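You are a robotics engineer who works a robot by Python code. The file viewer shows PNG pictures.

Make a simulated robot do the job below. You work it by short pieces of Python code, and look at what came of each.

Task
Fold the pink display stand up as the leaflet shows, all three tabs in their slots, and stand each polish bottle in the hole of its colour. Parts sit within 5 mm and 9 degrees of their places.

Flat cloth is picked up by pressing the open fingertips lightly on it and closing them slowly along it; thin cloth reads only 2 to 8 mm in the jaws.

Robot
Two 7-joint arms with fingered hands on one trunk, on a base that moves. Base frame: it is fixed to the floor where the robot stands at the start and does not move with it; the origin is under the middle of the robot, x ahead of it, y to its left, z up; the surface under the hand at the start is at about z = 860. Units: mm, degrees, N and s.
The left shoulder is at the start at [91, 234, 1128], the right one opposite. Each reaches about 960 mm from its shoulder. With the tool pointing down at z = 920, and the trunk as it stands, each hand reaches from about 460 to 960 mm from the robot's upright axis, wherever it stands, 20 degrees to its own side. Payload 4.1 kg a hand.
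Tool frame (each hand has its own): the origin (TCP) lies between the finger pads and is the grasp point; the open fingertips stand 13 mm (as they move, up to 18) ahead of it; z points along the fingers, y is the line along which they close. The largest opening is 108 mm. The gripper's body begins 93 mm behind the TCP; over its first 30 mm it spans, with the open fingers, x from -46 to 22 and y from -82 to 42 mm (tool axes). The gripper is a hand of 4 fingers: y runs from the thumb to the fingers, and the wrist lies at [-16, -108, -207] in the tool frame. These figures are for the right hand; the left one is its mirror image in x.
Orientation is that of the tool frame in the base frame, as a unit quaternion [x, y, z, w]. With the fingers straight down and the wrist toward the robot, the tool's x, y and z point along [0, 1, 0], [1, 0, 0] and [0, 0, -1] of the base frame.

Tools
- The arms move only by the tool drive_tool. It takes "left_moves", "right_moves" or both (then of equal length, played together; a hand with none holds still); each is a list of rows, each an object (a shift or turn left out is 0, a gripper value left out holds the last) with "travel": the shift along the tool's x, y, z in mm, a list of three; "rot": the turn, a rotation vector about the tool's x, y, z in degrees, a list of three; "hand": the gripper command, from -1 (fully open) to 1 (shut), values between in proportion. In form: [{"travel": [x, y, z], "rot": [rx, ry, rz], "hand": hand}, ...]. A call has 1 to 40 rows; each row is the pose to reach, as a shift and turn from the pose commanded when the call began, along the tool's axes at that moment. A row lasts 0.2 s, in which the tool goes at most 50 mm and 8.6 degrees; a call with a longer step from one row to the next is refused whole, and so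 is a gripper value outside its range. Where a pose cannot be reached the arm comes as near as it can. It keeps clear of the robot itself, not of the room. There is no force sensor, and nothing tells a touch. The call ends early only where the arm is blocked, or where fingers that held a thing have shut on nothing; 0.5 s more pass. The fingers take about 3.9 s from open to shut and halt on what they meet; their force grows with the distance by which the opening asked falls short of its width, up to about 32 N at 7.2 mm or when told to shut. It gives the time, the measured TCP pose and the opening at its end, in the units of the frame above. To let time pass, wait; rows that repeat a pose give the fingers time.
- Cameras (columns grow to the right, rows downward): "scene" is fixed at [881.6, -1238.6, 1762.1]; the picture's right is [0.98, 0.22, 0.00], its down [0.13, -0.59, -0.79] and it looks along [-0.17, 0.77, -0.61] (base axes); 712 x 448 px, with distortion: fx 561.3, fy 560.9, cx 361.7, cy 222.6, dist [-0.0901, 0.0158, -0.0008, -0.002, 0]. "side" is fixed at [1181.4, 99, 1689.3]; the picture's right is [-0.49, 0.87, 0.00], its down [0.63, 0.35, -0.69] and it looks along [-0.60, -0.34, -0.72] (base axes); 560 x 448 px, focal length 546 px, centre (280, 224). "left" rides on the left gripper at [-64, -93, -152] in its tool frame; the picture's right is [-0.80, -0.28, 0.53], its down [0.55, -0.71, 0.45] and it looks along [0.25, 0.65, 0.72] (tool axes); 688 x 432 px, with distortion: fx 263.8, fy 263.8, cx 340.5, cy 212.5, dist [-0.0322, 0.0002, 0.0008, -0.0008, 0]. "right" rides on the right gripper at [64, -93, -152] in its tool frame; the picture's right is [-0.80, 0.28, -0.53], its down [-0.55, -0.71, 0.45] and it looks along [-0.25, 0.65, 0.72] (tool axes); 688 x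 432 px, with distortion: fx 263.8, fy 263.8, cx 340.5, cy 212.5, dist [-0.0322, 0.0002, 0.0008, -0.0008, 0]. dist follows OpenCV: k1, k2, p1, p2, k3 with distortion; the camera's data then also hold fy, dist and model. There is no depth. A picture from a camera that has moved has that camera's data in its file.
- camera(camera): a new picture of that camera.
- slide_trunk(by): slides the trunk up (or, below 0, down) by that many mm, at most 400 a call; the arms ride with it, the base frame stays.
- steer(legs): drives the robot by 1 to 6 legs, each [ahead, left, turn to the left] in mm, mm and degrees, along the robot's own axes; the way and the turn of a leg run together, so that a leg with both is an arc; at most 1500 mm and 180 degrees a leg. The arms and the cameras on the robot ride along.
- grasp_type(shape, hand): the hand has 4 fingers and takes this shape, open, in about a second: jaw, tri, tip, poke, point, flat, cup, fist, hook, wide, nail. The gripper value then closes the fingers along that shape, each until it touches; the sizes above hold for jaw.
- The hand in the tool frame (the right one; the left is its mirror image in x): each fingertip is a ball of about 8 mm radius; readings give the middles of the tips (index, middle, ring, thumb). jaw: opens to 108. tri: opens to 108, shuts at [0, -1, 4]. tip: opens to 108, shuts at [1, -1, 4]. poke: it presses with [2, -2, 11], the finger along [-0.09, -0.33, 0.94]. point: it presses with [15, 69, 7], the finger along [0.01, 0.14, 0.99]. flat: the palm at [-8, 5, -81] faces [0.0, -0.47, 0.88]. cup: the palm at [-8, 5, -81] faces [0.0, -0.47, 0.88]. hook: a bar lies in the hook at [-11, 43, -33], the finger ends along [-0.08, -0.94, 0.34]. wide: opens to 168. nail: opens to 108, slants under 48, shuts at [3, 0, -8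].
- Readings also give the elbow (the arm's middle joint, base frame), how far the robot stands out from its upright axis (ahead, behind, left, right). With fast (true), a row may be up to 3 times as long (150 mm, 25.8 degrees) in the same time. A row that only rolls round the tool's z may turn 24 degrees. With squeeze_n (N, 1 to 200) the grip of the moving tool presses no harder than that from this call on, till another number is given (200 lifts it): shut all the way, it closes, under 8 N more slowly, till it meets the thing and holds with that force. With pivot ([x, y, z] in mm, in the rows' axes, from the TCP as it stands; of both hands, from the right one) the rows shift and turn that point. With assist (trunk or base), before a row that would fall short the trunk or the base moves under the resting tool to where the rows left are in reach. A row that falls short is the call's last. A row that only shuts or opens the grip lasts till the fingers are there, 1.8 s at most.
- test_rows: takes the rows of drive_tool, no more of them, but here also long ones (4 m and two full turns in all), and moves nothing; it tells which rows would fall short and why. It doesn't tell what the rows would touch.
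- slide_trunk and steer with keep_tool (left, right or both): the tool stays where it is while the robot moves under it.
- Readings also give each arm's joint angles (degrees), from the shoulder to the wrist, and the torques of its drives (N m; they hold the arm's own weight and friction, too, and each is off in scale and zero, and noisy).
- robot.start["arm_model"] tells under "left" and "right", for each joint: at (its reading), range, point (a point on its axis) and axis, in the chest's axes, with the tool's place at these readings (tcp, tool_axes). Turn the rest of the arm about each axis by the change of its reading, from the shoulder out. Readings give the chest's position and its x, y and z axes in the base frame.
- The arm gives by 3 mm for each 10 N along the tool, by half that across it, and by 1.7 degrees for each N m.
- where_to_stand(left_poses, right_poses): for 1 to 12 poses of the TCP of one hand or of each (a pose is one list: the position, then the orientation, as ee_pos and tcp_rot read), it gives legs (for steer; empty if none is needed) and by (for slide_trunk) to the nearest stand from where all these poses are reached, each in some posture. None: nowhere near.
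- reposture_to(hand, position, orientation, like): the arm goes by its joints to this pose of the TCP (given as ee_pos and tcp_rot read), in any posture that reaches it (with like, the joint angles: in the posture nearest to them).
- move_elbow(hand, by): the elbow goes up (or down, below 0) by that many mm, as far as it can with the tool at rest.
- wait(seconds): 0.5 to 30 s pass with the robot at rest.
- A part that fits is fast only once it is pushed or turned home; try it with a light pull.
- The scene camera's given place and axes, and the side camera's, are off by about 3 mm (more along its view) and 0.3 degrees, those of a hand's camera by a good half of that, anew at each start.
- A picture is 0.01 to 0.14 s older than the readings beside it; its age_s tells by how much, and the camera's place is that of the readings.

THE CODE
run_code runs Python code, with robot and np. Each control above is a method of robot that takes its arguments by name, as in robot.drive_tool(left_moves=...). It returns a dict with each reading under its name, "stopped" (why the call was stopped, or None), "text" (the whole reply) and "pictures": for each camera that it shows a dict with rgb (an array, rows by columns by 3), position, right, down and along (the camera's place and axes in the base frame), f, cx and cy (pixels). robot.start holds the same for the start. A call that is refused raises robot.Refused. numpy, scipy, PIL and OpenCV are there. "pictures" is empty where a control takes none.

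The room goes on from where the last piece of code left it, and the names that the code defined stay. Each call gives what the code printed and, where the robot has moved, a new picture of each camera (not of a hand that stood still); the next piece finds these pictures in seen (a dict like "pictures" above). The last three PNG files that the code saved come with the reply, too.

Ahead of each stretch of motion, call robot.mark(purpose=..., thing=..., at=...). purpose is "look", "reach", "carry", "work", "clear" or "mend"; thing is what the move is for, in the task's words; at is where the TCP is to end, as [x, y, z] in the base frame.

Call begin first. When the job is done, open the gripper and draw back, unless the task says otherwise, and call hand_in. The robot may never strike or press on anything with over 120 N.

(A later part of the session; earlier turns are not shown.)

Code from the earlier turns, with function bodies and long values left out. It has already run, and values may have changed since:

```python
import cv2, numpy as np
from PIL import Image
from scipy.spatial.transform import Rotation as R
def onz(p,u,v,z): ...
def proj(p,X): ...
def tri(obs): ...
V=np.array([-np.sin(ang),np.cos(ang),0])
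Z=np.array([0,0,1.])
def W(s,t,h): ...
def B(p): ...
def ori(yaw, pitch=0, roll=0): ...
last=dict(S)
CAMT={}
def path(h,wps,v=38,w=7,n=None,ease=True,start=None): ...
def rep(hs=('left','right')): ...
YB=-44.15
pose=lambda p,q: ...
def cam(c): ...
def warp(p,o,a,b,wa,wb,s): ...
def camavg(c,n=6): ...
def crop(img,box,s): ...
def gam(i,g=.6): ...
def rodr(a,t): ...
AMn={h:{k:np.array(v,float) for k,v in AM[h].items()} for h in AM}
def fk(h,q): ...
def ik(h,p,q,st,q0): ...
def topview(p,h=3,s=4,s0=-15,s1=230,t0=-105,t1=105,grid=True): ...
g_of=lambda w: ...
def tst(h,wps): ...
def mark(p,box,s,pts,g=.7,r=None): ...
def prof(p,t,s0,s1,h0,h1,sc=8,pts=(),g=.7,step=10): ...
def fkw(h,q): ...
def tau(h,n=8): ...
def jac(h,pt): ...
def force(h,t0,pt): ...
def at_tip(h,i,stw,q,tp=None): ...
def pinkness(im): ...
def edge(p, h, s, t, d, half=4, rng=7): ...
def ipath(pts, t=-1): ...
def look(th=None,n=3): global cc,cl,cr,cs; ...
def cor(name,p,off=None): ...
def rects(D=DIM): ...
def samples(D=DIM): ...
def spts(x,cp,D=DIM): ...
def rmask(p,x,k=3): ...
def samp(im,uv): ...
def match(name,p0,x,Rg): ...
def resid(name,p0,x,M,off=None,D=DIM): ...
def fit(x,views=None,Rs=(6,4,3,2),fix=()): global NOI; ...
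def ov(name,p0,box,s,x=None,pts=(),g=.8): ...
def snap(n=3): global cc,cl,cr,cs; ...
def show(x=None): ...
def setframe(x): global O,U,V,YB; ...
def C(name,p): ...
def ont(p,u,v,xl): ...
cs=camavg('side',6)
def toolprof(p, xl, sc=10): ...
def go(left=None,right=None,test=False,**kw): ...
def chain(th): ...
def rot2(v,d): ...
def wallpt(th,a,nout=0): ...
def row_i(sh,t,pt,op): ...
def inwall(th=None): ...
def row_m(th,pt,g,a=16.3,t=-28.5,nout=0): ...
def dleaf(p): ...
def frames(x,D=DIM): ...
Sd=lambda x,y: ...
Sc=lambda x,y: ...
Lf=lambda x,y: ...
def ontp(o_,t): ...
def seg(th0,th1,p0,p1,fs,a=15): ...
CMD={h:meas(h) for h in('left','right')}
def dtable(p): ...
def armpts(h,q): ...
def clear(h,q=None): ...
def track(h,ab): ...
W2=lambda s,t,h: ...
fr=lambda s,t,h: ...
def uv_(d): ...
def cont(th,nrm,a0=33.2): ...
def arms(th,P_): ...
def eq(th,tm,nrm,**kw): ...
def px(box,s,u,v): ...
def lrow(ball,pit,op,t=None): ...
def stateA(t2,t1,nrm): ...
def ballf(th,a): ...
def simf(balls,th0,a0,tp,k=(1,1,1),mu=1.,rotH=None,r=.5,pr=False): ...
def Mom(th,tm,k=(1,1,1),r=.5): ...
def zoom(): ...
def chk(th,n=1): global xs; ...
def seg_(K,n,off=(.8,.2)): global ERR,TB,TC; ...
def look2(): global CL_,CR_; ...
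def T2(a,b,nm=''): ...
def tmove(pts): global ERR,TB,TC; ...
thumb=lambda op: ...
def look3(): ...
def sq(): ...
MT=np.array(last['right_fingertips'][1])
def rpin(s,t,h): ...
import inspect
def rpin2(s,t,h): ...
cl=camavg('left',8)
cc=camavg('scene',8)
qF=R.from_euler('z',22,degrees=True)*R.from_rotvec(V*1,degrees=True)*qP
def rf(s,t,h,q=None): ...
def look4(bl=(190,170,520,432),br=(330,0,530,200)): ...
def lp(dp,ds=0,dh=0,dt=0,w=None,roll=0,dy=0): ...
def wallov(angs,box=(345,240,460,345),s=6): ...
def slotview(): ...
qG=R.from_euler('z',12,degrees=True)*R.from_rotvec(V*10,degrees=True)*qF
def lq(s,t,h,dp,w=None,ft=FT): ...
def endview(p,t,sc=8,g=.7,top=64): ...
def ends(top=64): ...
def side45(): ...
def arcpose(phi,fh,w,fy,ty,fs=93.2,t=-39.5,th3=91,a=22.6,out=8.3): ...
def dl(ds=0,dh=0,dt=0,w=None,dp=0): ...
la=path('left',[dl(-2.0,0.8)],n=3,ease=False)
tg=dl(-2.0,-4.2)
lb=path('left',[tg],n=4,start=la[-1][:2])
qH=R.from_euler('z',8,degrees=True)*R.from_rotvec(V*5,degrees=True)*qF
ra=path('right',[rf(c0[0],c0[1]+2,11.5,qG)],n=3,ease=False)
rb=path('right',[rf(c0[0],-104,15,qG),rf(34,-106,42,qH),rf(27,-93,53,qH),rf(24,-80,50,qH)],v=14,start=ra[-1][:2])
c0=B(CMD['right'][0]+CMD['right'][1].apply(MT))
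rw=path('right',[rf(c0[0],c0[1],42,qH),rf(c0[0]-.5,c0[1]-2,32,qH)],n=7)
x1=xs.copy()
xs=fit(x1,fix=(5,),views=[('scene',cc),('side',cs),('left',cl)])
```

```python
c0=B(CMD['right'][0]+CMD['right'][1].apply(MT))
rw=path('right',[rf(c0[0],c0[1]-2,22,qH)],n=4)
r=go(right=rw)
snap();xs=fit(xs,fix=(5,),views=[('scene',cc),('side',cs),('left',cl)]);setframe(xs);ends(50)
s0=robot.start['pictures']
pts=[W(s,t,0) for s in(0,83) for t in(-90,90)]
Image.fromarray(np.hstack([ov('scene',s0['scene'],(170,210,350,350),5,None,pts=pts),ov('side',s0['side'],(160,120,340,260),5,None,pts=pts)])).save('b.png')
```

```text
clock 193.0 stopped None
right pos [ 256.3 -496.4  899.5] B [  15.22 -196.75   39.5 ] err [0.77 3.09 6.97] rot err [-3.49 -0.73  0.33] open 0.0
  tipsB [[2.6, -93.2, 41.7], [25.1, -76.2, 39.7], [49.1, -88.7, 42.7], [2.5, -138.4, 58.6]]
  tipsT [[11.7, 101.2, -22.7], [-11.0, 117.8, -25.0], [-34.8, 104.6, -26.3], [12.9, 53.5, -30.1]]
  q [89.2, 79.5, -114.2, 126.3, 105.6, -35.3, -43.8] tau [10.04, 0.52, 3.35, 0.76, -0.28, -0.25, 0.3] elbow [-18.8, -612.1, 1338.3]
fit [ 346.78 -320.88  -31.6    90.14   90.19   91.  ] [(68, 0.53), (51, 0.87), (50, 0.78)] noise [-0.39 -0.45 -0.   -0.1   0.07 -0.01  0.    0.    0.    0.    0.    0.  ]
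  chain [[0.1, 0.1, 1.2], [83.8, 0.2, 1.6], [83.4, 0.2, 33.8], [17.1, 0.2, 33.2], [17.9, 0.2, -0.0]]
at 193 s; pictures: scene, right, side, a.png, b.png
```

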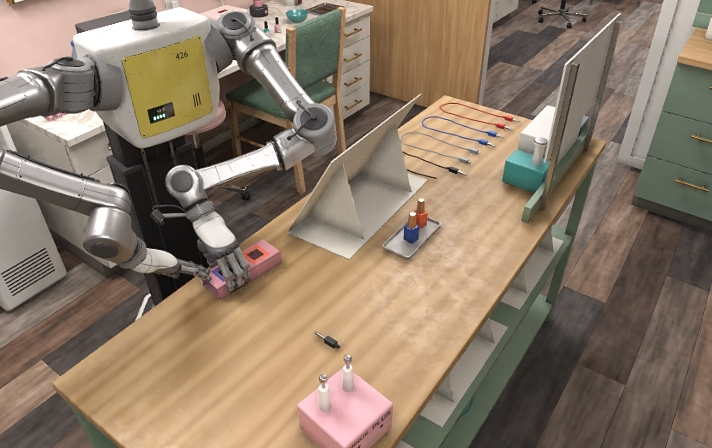

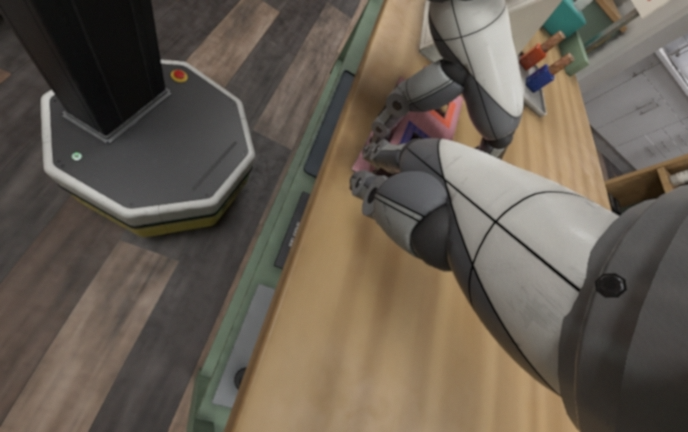

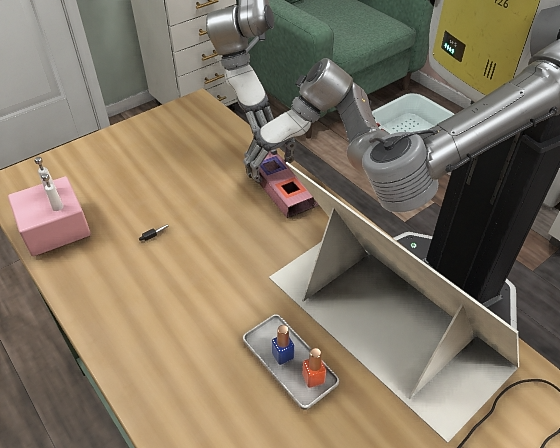

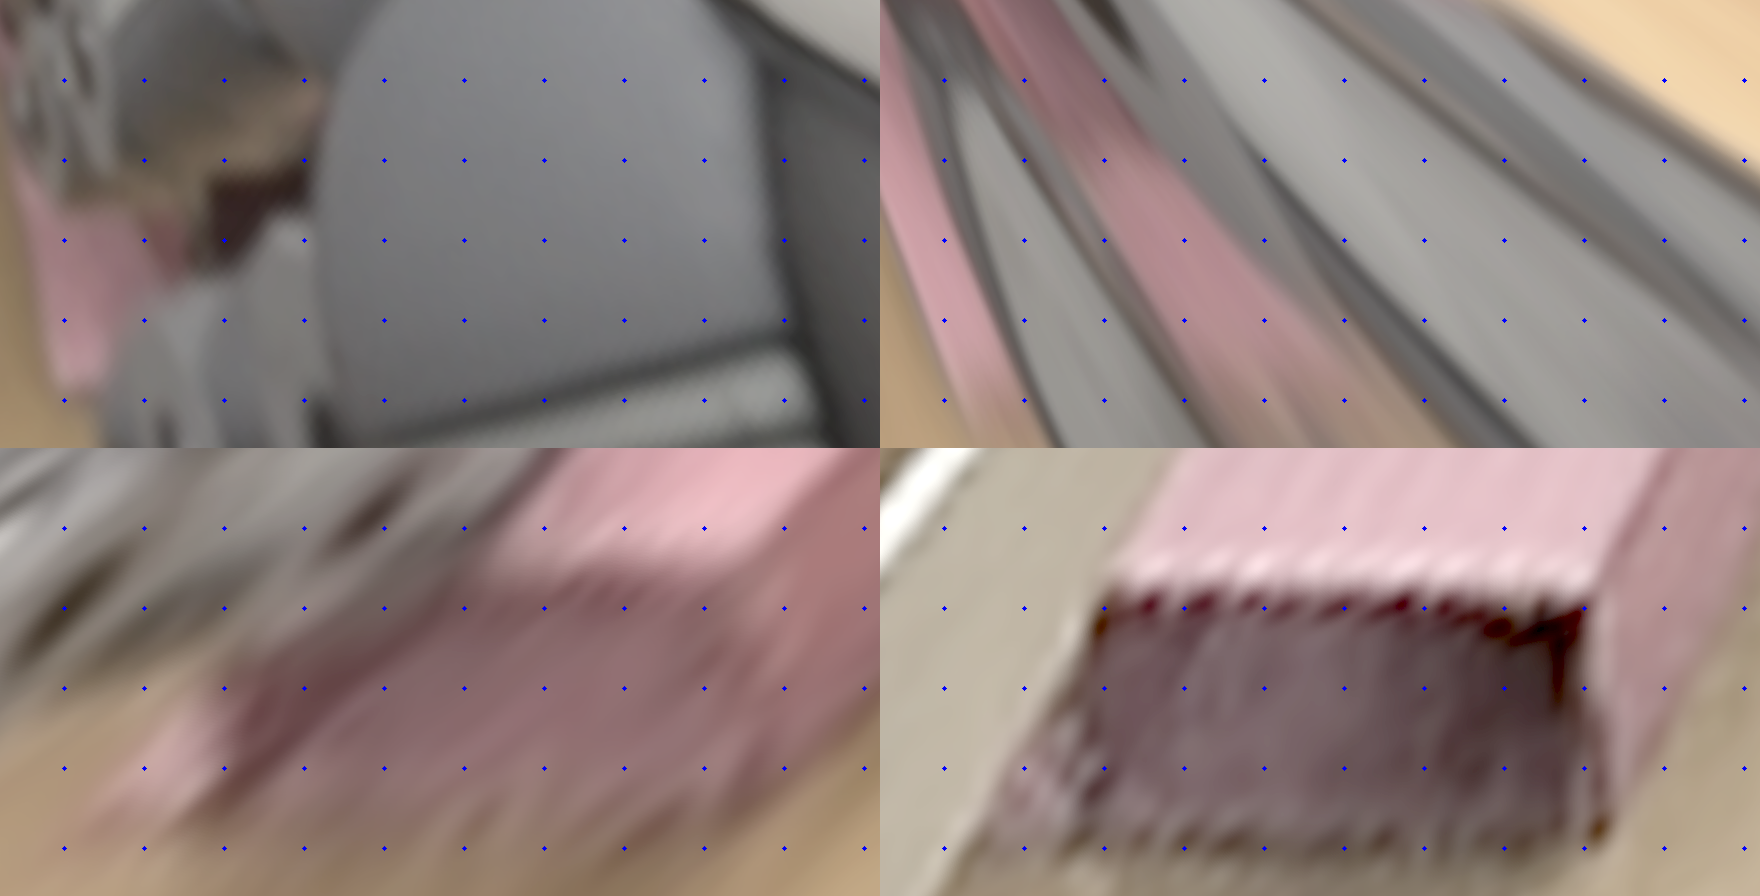

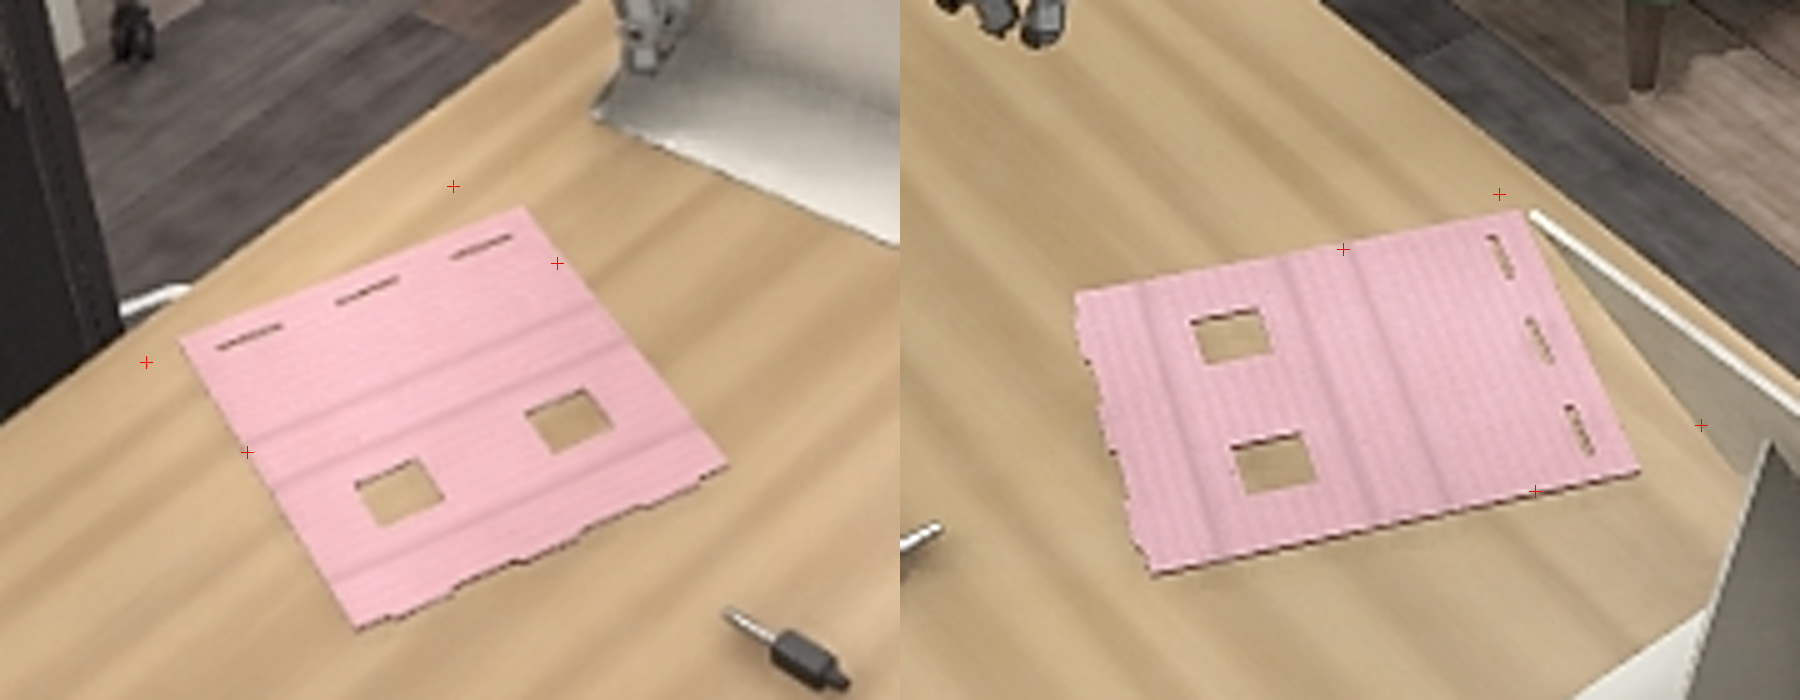

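```python
cs=camavg('side',10);cc=camavg('scene',10);cr=camavg('right',8)
bs=(255,315,345,400);bc=(390,190,445,250);br=(510,15,600,105)
Image.fromarray(ov('side',cs,bs,14,None)).save('a.png')
Image.fromarray(ov('scene',cc,bc,20,None)).save('b.png')
Image.fromarray(ov('right',cr,br,14,None)).save('c.png')
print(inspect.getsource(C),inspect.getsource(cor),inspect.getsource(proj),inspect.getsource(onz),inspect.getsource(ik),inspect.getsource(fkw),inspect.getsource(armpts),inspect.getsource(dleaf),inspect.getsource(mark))
```

```text
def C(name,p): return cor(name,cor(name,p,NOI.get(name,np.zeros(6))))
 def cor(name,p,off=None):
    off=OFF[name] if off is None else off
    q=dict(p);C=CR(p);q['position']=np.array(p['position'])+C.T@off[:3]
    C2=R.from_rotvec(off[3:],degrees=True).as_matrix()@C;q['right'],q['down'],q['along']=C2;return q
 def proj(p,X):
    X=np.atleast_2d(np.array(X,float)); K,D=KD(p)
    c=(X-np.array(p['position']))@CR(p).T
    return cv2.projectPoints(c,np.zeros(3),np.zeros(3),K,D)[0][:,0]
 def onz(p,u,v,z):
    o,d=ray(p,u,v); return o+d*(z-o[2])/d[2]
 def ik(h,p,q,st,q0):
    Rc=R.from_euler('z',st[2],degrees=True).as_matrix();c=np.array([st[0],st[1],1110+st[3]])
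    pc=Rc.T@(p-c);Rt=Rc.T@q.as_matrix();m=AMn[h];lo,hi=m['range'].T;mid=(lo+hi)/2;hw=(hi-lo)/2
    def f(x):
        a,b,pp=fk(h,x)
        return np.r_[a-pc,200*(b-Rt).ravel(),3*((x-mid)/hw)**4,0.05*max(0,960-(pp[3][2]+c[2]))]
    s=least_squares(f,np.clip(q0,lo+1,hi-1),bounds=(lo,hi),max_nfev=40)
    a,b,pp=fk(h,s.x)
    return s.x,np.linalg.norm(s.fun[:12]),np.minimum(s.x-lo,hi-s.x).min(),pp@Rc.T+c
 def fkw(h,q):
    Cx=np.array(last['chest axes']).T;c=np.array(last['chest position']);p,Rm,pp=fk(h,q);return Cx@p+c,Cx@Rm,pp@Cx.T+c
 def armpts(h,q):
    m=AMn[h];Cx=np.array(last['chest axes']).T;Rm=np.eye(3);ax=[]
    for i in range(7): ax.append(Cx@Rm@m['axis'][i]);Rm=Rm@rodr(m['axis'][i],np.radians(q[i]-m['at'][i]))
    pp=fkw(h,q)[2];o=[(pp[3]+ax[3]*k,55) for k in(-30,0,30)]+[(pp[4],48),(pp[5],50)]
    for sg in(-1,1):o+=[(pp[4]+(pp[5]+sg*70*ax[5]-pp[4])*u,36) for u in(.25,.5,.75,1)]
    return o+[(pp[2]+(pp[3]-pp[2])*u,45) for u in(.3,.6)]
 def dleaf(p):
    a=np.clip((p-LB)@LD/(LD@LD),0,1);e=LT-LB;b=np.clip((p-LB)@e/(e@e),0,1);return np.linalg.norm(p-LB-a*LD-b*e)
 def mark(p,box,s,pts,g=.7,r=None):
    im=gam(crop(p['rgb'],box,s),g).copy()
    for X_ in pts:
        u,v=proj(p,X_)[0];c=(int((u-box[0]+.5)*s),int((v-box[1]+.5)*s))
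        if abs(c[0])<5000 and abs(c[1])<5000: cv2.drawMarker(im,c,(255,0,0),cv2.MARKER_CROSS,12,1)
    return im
at 193 s; pictures: a.png, b.png, c.png
```

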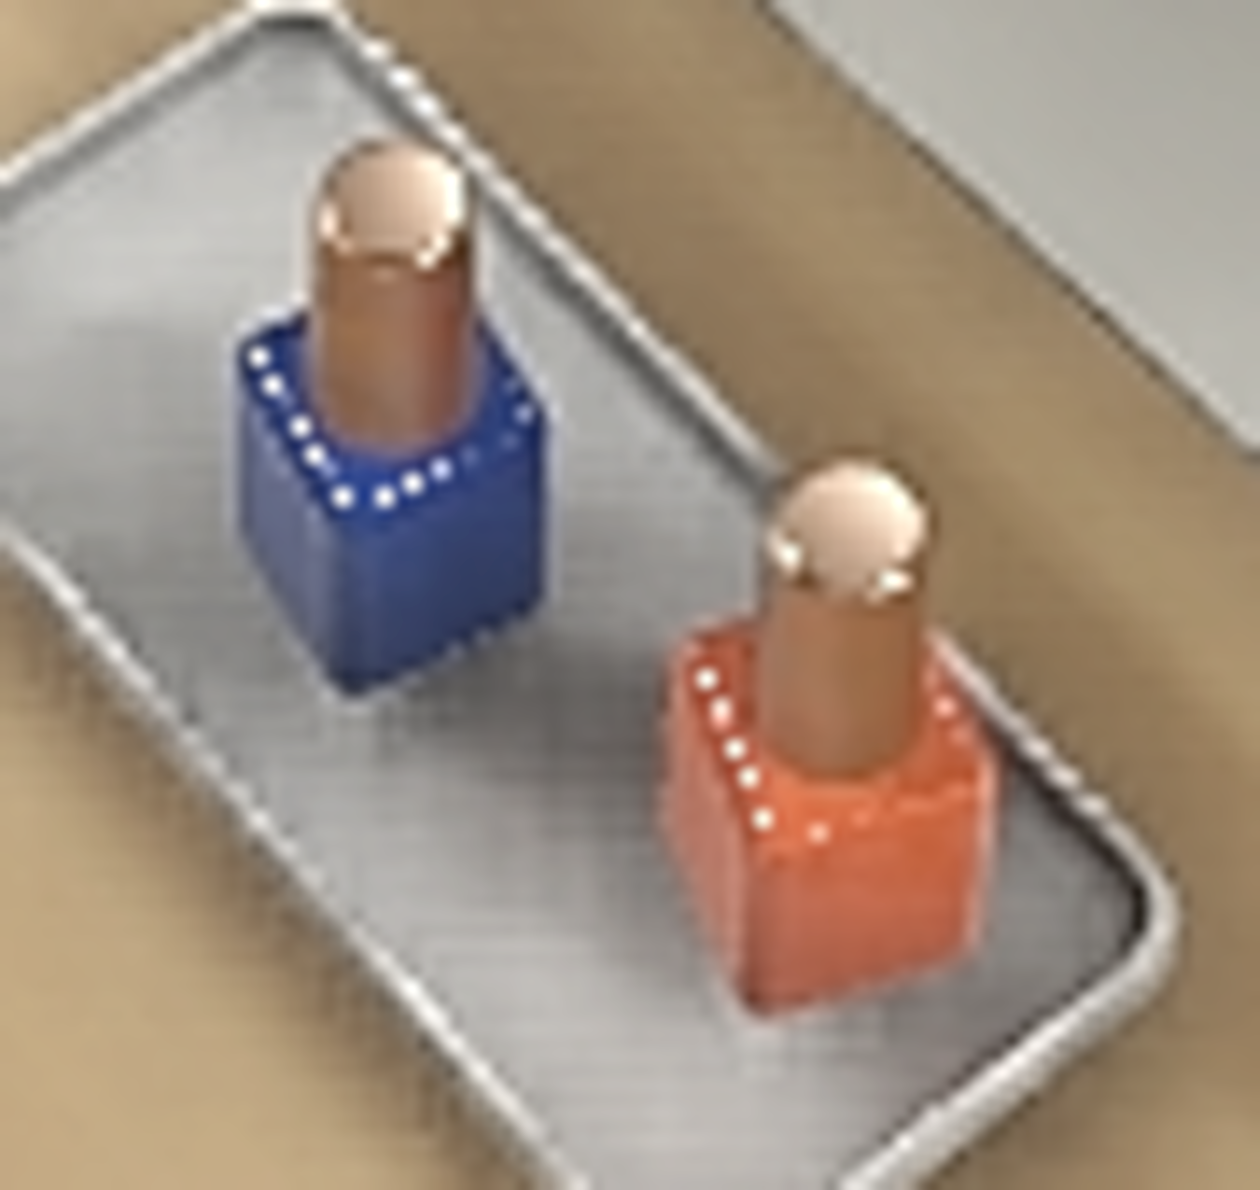

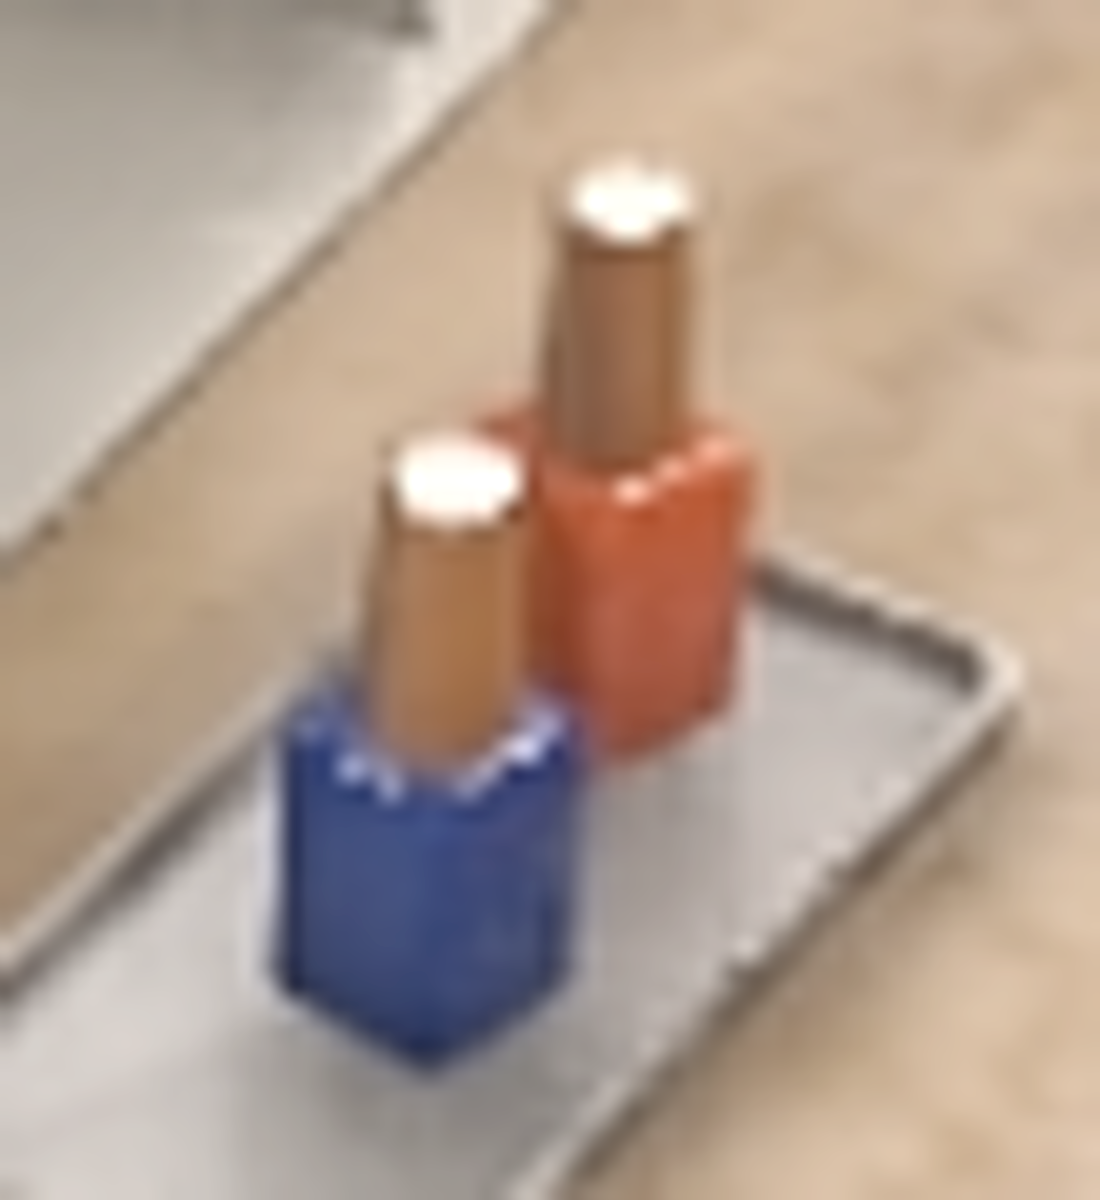

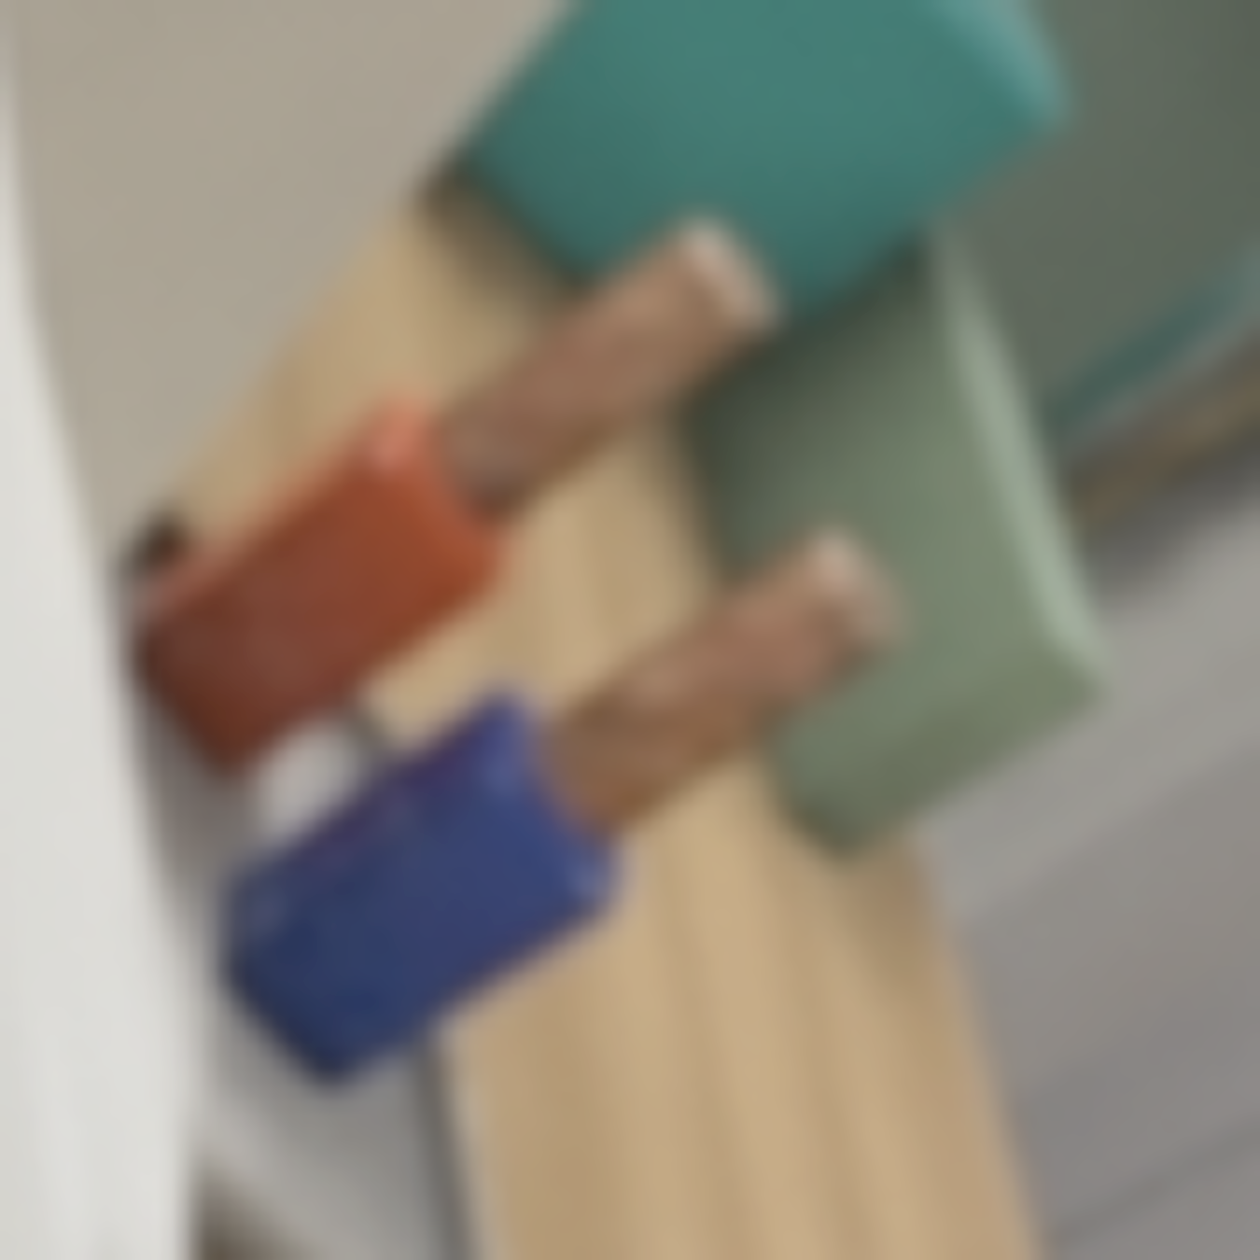

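```python
NOI={}
S_,C_,R_=C('side',cs),C('scene',cc),C('right',cr)
o={'blue':[(S_,bs,14,392,205),(C_,bc,20,457,478),(R_,br,14,855,582)],'red':[(S_,bs,14,850,530),(C_,bc,20,630,202),(R_,br,14,735,272)]}
for k,v in o.items():
    ob=[(p,*px(b,s,u,w)) for p,b,s,u,w in v];print(k,tri(ob),tri(ob[:2]))
def topv(c,z,sc=10,r=30):
    im=gam(warp(S_,np.array([c[0]-r,c[1]+r,z]),np.array([1.,0,0]),np.array([0,-1.,0]),2*r,2*r,sc),.8).copy()
    cv2.drawMarker(im,(r*sc,r*sc),(0,255,0),cv2.MARKER_CROSS,12,1);return im
CAP={k:tri([(p,*px(b,s,u,w)) for p,b,s,u,w in v[:2]])[0] for k,v in o.items()}
Image.fromarray(np.vstack([np.hstack([topv(CAP[k],z) for k in CAP]) for z in(862,907)])).save('a.png')
for k,pp in(('blue',[(236,530),(345,700),(360,698),(545,605)]),('red',[(662,820),(748,1015),(775,1020),(975,955)])):
    X=[onz(S_,*px(bs,14,*u),862) for u in pp];print(k,np.round(X,1).tolist(),[round(np.degrees(np.arctan2(*(X[i+1]-X[i])[[1,0]])),1) for i in(0,2)])
for k,pp in(('blue',[(258,356),(343,496),(384,497),(525,430)]),('red',[(705,678),(763,819),(819,832),(950,800)])):
    X=[onz(S_,*px(bs,14,*u),907) for u in pp];print(k,np.round(X,1).tolist(),[round(np.degrees(np.arctan2(*(X[i+1]-X[i])[[1,0]])),1) for i in(0,2)])
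print({k:last[k] for k in last if k not in('pictures','text')})
```

```text
blue (array([ 757.21, -134.02,  943.76]), array([1.07, 0.55, 1.02])) (array([ 757.76, -134.72,  944.75]), array([0.29, 0.29]))
red (array([769.67, -70.38, 944.  ]), array([0.36, 0.28, 0.41])) (array([769.89, -70.69, 944.35]), array([0.1, 0.1]))
blue [[761.0, -154.6, 862.0], [774.6, -131.7, 862.0], [773.5, -130.3, 862.0], [751.7, -116.9, 862.0]] [np.float64(59.3), np.float64(148.4)]
red [[770.1, -91.2, 862.0], [787.2, -70.9, 862.0], [786.3, -67.9, 862.0], [767.6, -51.2, 862.0]] [np.float64(49.8), np.float64(138.3)]
blue [[762.5, -150.2, 907.0], [773.9, -132.3, 907.0], [771.7, -128.1, 907.0], [755.9, -118.1, 907.0]] [np.float64(57.5), np.float64(147.5)]
red [[774.3, -84.9, 907.0], [786.7, -71.1, 907.0], [785.1, -64.9, 907.0], [774.4, -53.9, 907.0]] [np.float64(47.9), np.float64(134.1)]
{'stopped': None, 'clock': 193.0, 'left_ee_pos': [362.8, -387.9, 880.0], 'left_tcp_rot': [0.875, 0.481, 0.025, 0.045], 'left_opening': 65.0, 'left_shape': 'jaw', 'left_fingertips': [[-9.8, 41.2, 4.2], [9.9, 40.9, 3.6], [28.3, 40.9, 0.0], [3.9, -40.1, 3.4]], 'left_joint angles': [71.0, 9.8, -93.5, 108.4, 25.5, -98.8, 115.8], 'left_joint torques': [17.98, 0.05, 6.28, 1.57, -0.11, 1.11, -0.05], 'left_elbow': [498.1, -63.4, 1110.0], 'right_ee_pos': [256.3, -496.4, 899.5], 'right_tcp_rot': [0.265, 0.959, -0.093, -0.046], 'right_opening': 0.0, 'right_shape': 'flat', 'right_fingertips': [[11.7, 101.2, -22.7], [-11.0, 117.8, -25.0], [-34.8, 104.6, -26.3], [12.9, 53.5, -30.1]], 'right_joint angles': [89.2, 79.5, -114.2, 126.3, 105.6, -35.3, -43.8], 'right_joint torques': [10.04, 0.52, 3.35, 0.76, -0.28, -0.25, 0.3], 'right_elbow': [-18.8, -612.1, 1338.3], 'trunk travel left (down, up)': [-745.0, 195.0], 'robot x, y, heading':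 [15.9, 4.1, -32.0], 'stands out': [574.0, 289.0, 306.0, 635.0], 'chest position': [17.6, 4.5, 1237.1], 'chest axes': [[0.8511, -0.5251, -0.0017], [0.5251, 0.8511, 0.0019], [0.0004, -0.0025, 1.0]], 'arm_model': {'left': {'at': [78.94, 32.78, -41.77, 102.84, 51.35, -109.07, 66.7], 'range': [[-66.0, 170.0], [-23.0, 147.0], [-147.0, 147.0], [2.0, 144.0], [-164.0, 164.0], [-115.0, 115.0], [-172.0, 172.0]], 'point': [[66.0, 167.2, 0.3], [87.2, 235.7, 17.1], [195.9, 271.4, 6.3], [459.3, 329.0, -3.8], [501.1, 241.2, 48.2], [570.9, 72.4, 194.1], [604.3, 72.3, 150.3]], 'axis': [[0.0011, -0.9558, -0.2942], [0.1884, -0.2887, 0.9387], [-0.9457, -0.3112, 0.0941], [0.0721, -0.483, -0.8726], [-0.099, 0.8671, -0.4881], [-0.73, -0.3966, -0.5566], [-0.6068, 0.0015, 0.7949]], 'slides': [False, False, False, False, False, False, False], 'tcp': [680.4, 55.8, -12.2], 'tool_axes': [[0.0, 1.0, -0.0018], [1.0, 0.0, 0.0062], [0.0062, -0.0018, -1.0]]}, 'right': {'at': [11.45, 126.25, 2.16, 123.9, 104.02, -51.38, 41.52], 'range': [[-66.0, 170.0], [-23.0, 147.0], [-147.0, 147.0], [2.0, 144.0], [-164.0, 164.0], [-115.0, 115.0], [-172.0, 172.0]], 'point': [[66.0, -164.1, 0.8], [70.3, -237.5, 1.3], [62.6, -330.3, 68.6], [75.3, -544.2, 232.7], [179.8, -509.2, 236.9], [403.5, -441.7, 231.3], [436.9, -441.8, 187.6]], 'axis': [[-0.0011, -0.9549, 0.2969], [-0.9794, -0.0589, -0.1931], [-0.0669, -0.8075, 0.586], [-0.2273, 0.5842, 0.7791], [0.8437, 0.5177, -0.1421], [0.5269, -0.748, 0.4036], [0.6067, -0.0014, -0.7949]], 'slides': [False, False, False, False, False, False, False], 'tcp': [513.0, -425.9, 25.0], 'tool_axes': [[0.0, 1.0, -0.0018], [1.0, 0.0, 0.0062], [0.0062, -0.0018, -1.0]]}}, "left joints allow a turn about the tool's z of": [150.0, -60.0], 'left hand out of reach, approached as far as the arm can':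 "row 7 (row 7: the arm would meet the robot's body; short by 4.0 mm and 0.0 degrees)", "right joints allow a turn about the tool's z of": [90.0, -140.0], 'right hand out of reach, approached as far as the arm can': 'row 1', 'stopped in row 6 (left hand)': 'the arm was blocked; the commanded pose is now the measured one', 'taken': ''}
at 193 s; pictures: a.png
```

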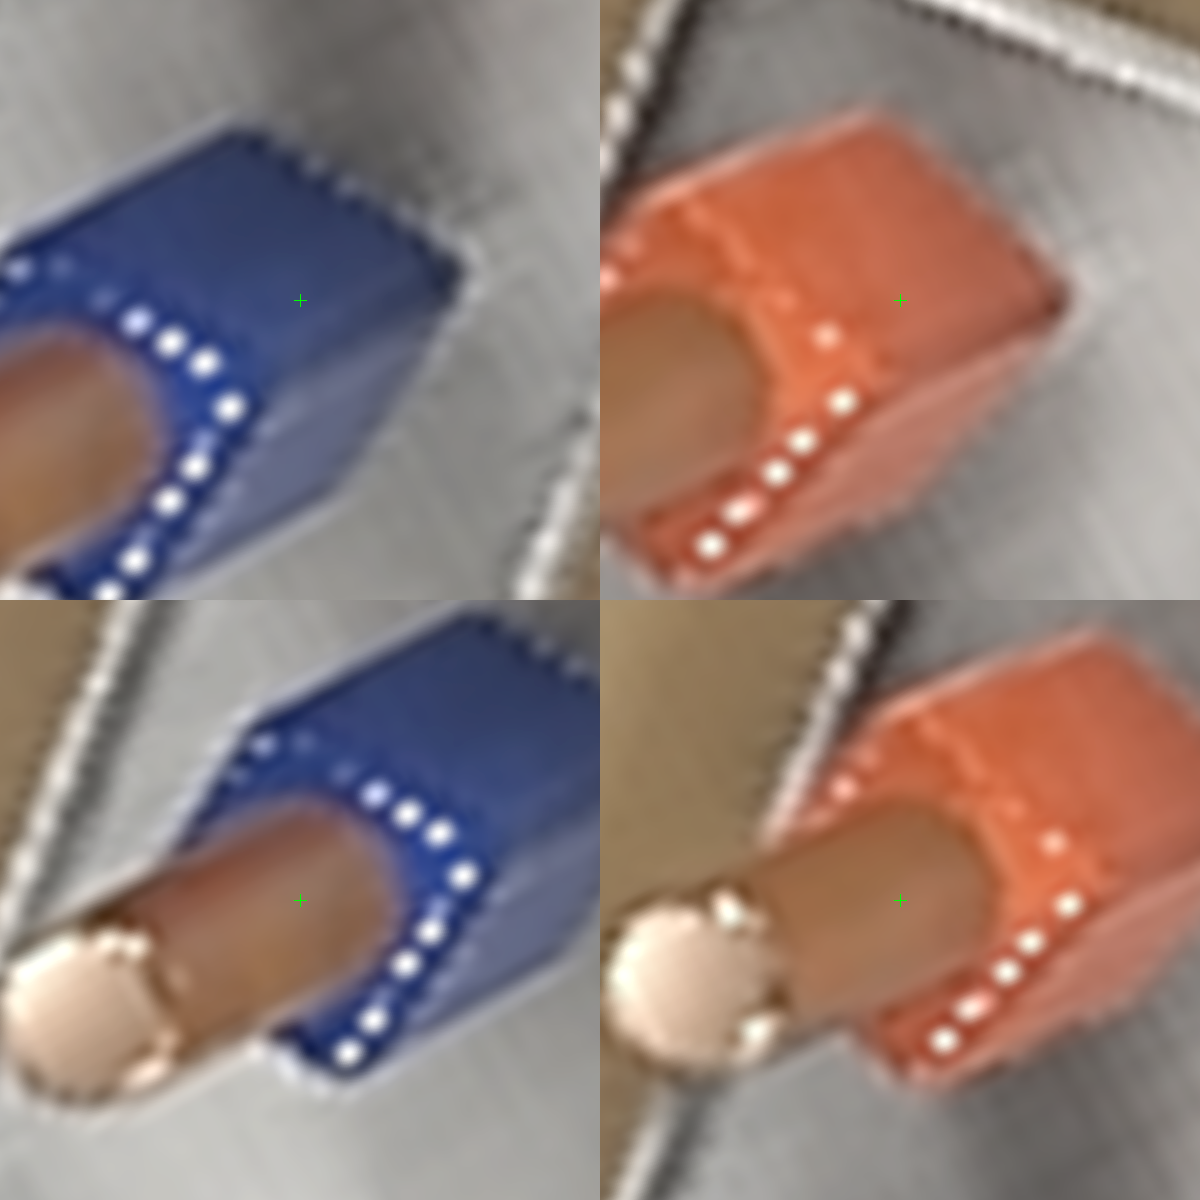

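```python
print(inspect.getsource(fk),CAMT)
BOT={'blue':(np.array([757.5,-134.4]),58.),'red':(np.array([769.8,-70.5]),47.5)}
HOLE={'blue':W(50.2,-42,0),'red':W(50.2,42,0)}
def armpts2(h,q,st):
    Rc=R.from_euler('z',st[2],degrees=True).as_matrix();c=np.array([st[0],st[1],1110+st[3]])
    m=AMn[h];Rm=np.eye(3);ax=[]
    for i in range(7): ax.append(Rc@Rm@m['axis'][i]);Rm=Rm@rodr(m['axis'][i],np.radians(q[i]-m['at'][i]))
    pp=fk(h,q)[2]@Rc.T+c;o=[(pp[3]+ax[3]*k,55) for k in(-30,0,30)]+[(pp[4],48),(pp[5],50),(pp[6],45)]
    for sg in(-1,1):o+=[(pp[4]+(pp[5]+sg*70*ax[5]-pp[4])*u,36) for u in(.25,.5,.75,1)]
    return o+[(pp[2]+(pp[3]-pp[2])*u,45) for u in(.3,.6)]
q0=np.array(last['right_joint angles'])
def evalst(st,yaw,pit,rol,verbose=False):
    out=[]
    for k in BOT:
        q=ori(yaw,pit,rol);p=np.r_[BOT[k][0],930.]
        x,e,mg,pp=ik('right',p,q,st,q0)
        cl_=min([dleaf(a)-r_ for a,r_ in armpts2('right',x,st)]);cm=dleaf(p+q.apply([64,-93,-152]))-30
        q2=R.from_euler('z',YB+90-BOT[k][1],degrees=True)*q
        x2,e2,mg2,pp2=ik('right',HOLE[k]+Z*71,q2,st,q0);x3,e3,mg3,_=ik('right',HOLE[k]+Z*125,q2,st,x2)
        out.append([round(e,1),round(mg),round(x[3]),round(cl_),round(cm),'|',round(max(e2,e3),1),round(min(mg2,mg3)),round(x3[3])])
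        if verbose:print(k,x.round(),pp[3].round(),x2.round(),pp2[3].round(),x3.round())
    return out
for st in([16,4,-32,127],[53,-11,-32,127],[53,-11,-22,127],[16,4,-15,127],[53,-11,-15,127],[53,-11,-8,127],[16,4,-5,127],[53,-11,-15,200]):
    for o_ in((55,0,10),(70,0,5),(85,0,0),(70,10,5)):
        print(st,o_,evalst(st,*o_))
```

```text
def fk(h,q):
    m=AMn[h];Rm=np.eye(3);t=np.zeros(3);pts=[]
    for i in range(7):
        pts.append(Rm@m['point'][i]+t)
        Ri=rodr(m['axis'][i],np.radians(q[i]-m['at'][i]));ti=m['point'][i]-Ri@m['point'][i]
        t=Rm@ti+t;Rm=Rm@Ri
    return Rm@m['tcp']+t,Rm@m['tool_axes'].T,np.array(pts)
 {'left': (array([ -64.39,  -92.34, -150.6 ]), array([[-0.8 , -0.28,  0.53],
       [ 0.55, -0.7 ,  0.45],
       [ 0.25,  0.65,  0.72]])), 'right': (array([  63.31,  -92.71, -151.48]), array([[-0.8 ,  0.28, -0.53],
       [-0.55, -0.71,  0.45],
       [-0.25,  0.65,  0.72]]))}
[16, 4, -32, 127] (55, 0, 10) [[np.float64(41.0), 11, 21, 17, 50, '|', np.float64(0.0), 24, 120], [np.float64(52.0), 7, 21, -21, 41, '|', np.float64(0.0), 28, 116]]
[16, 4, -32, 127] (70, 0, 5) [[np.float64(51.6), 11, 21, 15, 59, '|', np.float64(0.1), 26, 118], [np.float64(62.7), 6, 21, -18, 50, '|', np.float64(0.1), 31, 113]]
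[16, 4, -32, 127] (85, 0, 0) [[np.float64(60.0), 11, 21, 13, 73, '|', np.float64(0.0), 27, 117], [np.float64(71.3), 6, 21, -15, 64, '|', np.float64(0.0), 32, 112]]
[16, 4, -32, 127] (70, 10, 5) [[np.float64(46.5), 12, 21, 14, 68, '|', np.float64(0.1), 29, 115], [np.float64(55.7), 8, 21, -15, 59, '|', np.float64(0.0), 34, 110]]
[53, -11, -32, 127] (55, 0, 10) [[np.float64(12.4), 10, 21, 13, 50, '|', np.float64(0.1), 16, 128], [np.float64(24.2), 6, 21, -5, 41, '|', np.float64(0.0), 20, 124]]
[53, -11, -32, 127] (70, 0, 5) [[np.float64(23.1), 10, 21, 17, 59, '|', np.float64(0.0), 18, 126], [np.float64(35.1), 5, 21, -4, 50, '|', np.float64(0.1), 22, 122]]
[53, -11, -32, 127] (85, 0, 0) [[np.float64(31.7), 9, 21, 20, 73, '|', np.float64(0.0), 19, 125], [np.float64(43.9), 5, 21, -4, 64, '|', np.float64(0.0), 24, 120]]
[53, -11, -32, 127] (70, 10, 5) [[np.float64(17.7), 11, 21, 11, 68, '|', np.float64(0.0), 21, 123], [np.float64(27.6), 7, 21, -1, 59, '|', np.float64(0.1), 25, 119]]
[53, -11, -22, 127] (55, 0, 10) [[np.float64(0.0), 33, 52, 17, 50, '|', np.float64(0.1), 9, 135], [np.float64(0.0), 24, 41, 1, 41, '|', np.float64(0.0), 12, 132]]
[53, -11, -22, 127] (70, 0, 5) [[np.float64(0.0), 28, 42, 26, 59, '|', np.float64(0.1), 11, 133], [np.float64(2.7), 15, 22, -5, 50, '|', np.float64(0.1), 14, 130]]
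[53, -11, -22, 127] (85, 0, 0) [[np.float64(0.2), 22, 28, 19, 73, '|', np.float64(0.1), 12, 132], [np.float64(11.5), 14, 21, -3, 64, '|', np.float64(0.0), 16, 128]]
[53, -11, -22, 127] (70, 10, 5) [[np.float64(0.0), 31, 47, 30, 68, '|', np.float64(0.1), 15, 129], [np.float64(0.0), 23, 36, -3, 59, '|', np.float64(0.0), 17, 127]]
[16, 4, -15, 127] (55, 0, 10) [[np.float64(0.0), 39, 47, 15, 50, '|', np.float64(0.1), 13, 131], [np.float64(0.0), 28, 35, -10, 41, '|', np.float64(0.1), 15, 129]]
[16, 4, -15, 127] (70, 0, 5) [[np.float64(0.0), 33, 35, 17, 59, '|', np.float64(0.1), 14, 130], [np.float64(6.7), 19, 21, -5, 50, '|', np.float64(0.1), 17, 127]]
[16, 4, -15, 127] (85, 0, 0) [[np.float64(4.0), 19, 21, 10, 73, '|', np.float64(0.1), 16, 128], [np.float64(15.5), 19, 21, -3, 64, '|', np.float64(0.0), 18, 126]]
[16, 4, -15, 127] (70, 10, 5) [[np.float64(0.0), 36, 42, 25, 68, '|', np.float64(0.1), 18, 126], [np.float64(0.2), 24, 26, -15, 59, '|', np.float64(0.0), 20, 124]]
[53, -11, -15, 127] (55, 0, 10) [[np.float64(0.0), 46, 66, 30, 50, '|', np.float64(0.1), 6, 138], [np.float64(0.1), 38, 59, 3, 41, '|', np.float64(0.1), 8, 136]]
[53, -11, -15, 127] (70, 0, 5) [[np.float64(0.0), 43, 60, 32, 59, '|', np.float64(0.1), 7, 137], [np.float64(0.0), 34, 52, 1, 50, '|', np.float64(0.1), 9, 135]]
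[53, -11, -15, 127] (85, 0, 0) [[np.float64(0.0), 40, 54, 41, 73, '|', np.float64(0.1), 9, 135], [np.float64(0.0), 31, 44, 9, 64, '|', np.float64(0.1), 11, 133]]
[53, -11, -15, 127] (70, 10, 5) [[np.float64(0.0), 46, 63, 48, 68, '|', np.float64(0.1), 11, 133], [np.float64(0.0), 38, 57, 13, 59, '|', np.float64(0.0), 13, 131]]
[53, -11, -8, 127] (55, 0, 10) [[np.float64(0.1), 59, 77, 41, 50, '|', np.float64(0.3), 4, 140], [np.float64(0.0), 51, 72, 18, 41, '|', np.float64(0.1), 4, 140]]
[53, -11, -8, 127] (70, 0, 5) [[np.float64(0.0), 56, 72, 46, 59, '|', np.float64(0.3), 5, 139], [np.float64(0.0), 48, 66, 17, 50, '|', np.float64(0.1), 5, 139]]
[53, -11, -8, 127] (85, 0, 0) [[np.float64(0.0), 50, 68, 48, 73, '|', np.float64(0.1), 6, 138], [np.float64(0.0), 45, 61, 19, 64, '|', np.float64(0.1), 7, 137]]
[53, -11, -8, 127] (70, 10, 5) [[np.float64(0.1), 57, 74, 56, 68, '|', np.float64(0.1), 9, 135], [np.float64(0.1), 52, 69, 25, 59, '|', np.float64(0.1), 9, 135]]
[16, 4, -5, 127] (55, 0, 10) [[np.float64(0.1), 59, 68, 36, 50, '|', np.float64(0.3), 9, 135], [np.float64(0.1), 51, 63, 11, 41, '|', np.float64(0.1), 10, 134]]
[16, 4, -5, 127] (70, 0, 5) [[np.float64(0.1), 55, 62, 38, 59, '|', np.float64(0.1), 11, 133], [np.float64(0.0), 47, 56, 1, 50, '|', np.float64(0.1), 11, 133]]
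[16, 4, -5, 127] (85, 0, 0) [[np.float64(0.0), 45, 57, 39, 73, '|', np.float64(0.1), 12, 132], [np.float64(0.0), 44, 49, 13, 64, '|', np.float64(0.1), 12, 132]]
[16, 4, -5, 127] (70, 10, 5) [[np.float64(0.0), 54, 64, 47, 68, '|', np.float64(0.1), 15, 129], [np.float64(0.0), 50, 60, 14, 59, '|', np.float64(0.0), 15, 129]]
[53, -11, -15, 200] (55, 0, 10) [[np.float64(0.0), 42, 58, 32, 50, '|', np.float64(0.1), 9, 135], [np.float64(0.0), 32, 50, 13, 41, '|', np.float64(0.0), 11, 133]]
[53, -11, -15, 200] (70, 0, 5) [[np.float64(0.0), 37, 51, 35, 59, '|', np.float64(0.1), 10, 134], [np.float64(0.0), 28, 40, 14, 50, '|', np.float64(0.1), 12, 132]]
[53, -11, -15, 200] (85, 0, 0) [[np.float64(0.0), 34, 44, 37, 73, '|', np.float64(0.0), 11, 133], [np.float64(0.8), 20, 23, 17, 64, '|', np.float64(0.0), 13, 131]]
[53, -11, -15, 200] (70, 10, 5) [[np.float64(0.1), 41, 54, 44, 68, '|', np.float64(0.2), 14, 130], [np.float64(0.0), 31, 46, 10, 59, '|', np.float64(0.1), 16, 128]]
at 193 s; pictures: none, as the robot has not moved
```

```python
import itertools,time
t0=time.time();res=[]
for st in([16,4,-15,127],[16,4,-5,127],[16,4,5,127],[44,-7,-15,127],[44,-7,-5,127],[20,-66,0,127],[20,-66,10,127]):
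    for o_ in itertools.product((25,40,55,70),(0,8),(20,30,40)):
        e=evalst(st,*o_)
        if max(a[0] for a in e)<1 and max(a[6] for a in e)<1:
            res.append((min(min(a[3],a[4]) for a in e),min(min(a[1],a[7]) for a in e),min(a[2] for a in e),st,o_))
res.sort(key=lambda a:-a[0])
for a in res:
    if a[1]>=9 and a[0]>35: print(a)
print(time.time()-t0)
```

```text
(58, 9, 63, [20, -66, 10, 127], (55, 0, 30))
(57, 10, 63, [20, -66, 10, 127], (70, 8, 20))
(54, 13, 59, [20, -66, 0, 127], (40, 8, 40))
(48, 20, 61, [44, -7, -5, 127], (40, 8, 40))
(48, 13, 54, [20, -66, 0, 127], (40, 0, 40))
(45, 15, 50, [20, -66, 10, 127], (55, 0, 40))
(37, 14, 48, [20, -66, 0, 127], (55, 8, 30))
(36, 19, 56, [44, -7, -5, 127], (40, 0, 40))
34.443079471588135
at 193 s; pictures: none, as the robot has not moved
```

```python
res=[]
for st in([44,-7,0,127],[44,-7,5,127],[35,-35,0,127],[35,-35,5,127],[44,-7,0,190]):
    for o_ in itertools.product((35,45,55,65),(8,14),(22,30,38)):
        e=evalst(st,*o_)
        if max(a[0] for a in e)<1 and max(a[6] for a in e)<1:
            res.append((min(min(a[3],a[4]) for a in e),min(min(a[1],a[7]) for a in e),min(a[2] for a in e),st,o_))
res.sort(key=lambda a:-a[0])
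for a in res:
    if a[1]>=9 and a[0]>48: print(a)
st=[35,-35,5,127];o_=(45,8,34);print(evalst(st,*o_,True))
x,e,mg,pp=ik('right',np.r_[BOT['red'][0],930.],ori(*o_),st,q0)
print(pp.round());print([(a.round().tolist(),round(dleaf(a)-r_)) for a,r_ in armpts2('right',x,st)])
```

```text
(68, 21, 57, [35, -35, 5, 127], (55, 14, 38))
(62, 18, 63, [35, -35, 0, 127], (45, 14, 38))
(61, 21, 67, [44, -7, 0, 127], (45, 14, 38))
(57, 20, 65, [44, -7, 0, 127], (45, 8, 38))
(57, 17, 61, [35, -35, 0, 127], (45, 8, 38))
(57, 19, 55, [35, -35, 5, 127], (55, 8, 38))
(56, 22, 59, [44, -7, 5, 127], (55, 8, 38))
(56, 17, 60, [35, -35, 0, 127], (55, 14, 30))
(55, 20, 63, [44, -7, 0, 127], (55, 14, 30))
(53, 17, 58, [44, -7, 5, 127], (65, 14, 30))
(52, 19, 54, [35, -35, 5, 127], (65, 14, 30))
(51, 13, 76, [35, -35, 0, 127], (35, 14, 38))
(51, 9, 65, [35, -35, 5, 127], (65, 8, 22))
(50, 22, 57, [44, -7, 0, 190], (45, 14, 38))
(49, 22, 51, [44, -7, 0, 127], (55, 14, 38))
blue [ 54.  48. -49.  76. 112. -53. -13.] [ 446. -456. 1123.] [ 107.  112. -147.  123.  164.  -38.  -70.] [ 165. -630. 1349.] [  91.  119. -122.  127.  158.  -43.  -58.]
red [ 57.  41. -50.  73. 107. -50.  -8.] [ 468. -413. 1118.] [ -9.  81.  -6. 127. 125. -53. -27.] [ 154. -643. 1175.] [-12.  71.  11. 131. 120. -68. -14.]
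[[np.float64(0.1), 52, 76, 93, 91, '|', np.float64(6.2), 0, 127], [np.float64(0.1), 57, 73, 56, 82, '|', np.float64(0.1), 13, 131]]
[[ 115. -193. 1238.]
 [ 139. -261. 1247.]
 [ 233. -315. 1207.]
 [ 468. -413. 1118.]
 [ 567. -365. 1109.]
 [ 769. -254. 1076.]
 [ 779. -209. 1044.]]
[([461.0, -404.0, 1090.0], 159), ([468.0, -413.0, 1118.0], 166), ([474.0, -422.0, 1145.0], 173), ([567.0, -365.0, 1109.0], 95), ([769.0, -254.0, 1076.0], 140), ([779.0, -209.0, 1044.0], 150), ([608.0, -327.0, 1112.0], 70), ([650.0, -289.0, 1115.0], 56), ([691.0, -252.0, 1118.0], 73), ([732.0, -214.0, 1120.0], 99), ([626.0, -347.0, 1090.0], 98), ([686.0, -329.0, 1070.0], 119), ([746.0, -311.0, 1051.0], 161), ([806.0, -293.0, 1031.0], 213), ([303.0, -344.0, 1180.0], 260), ([374.0, -374.0, 1153.0], 211)]
at 193 s; pictures: none, as the robot has not moved
```

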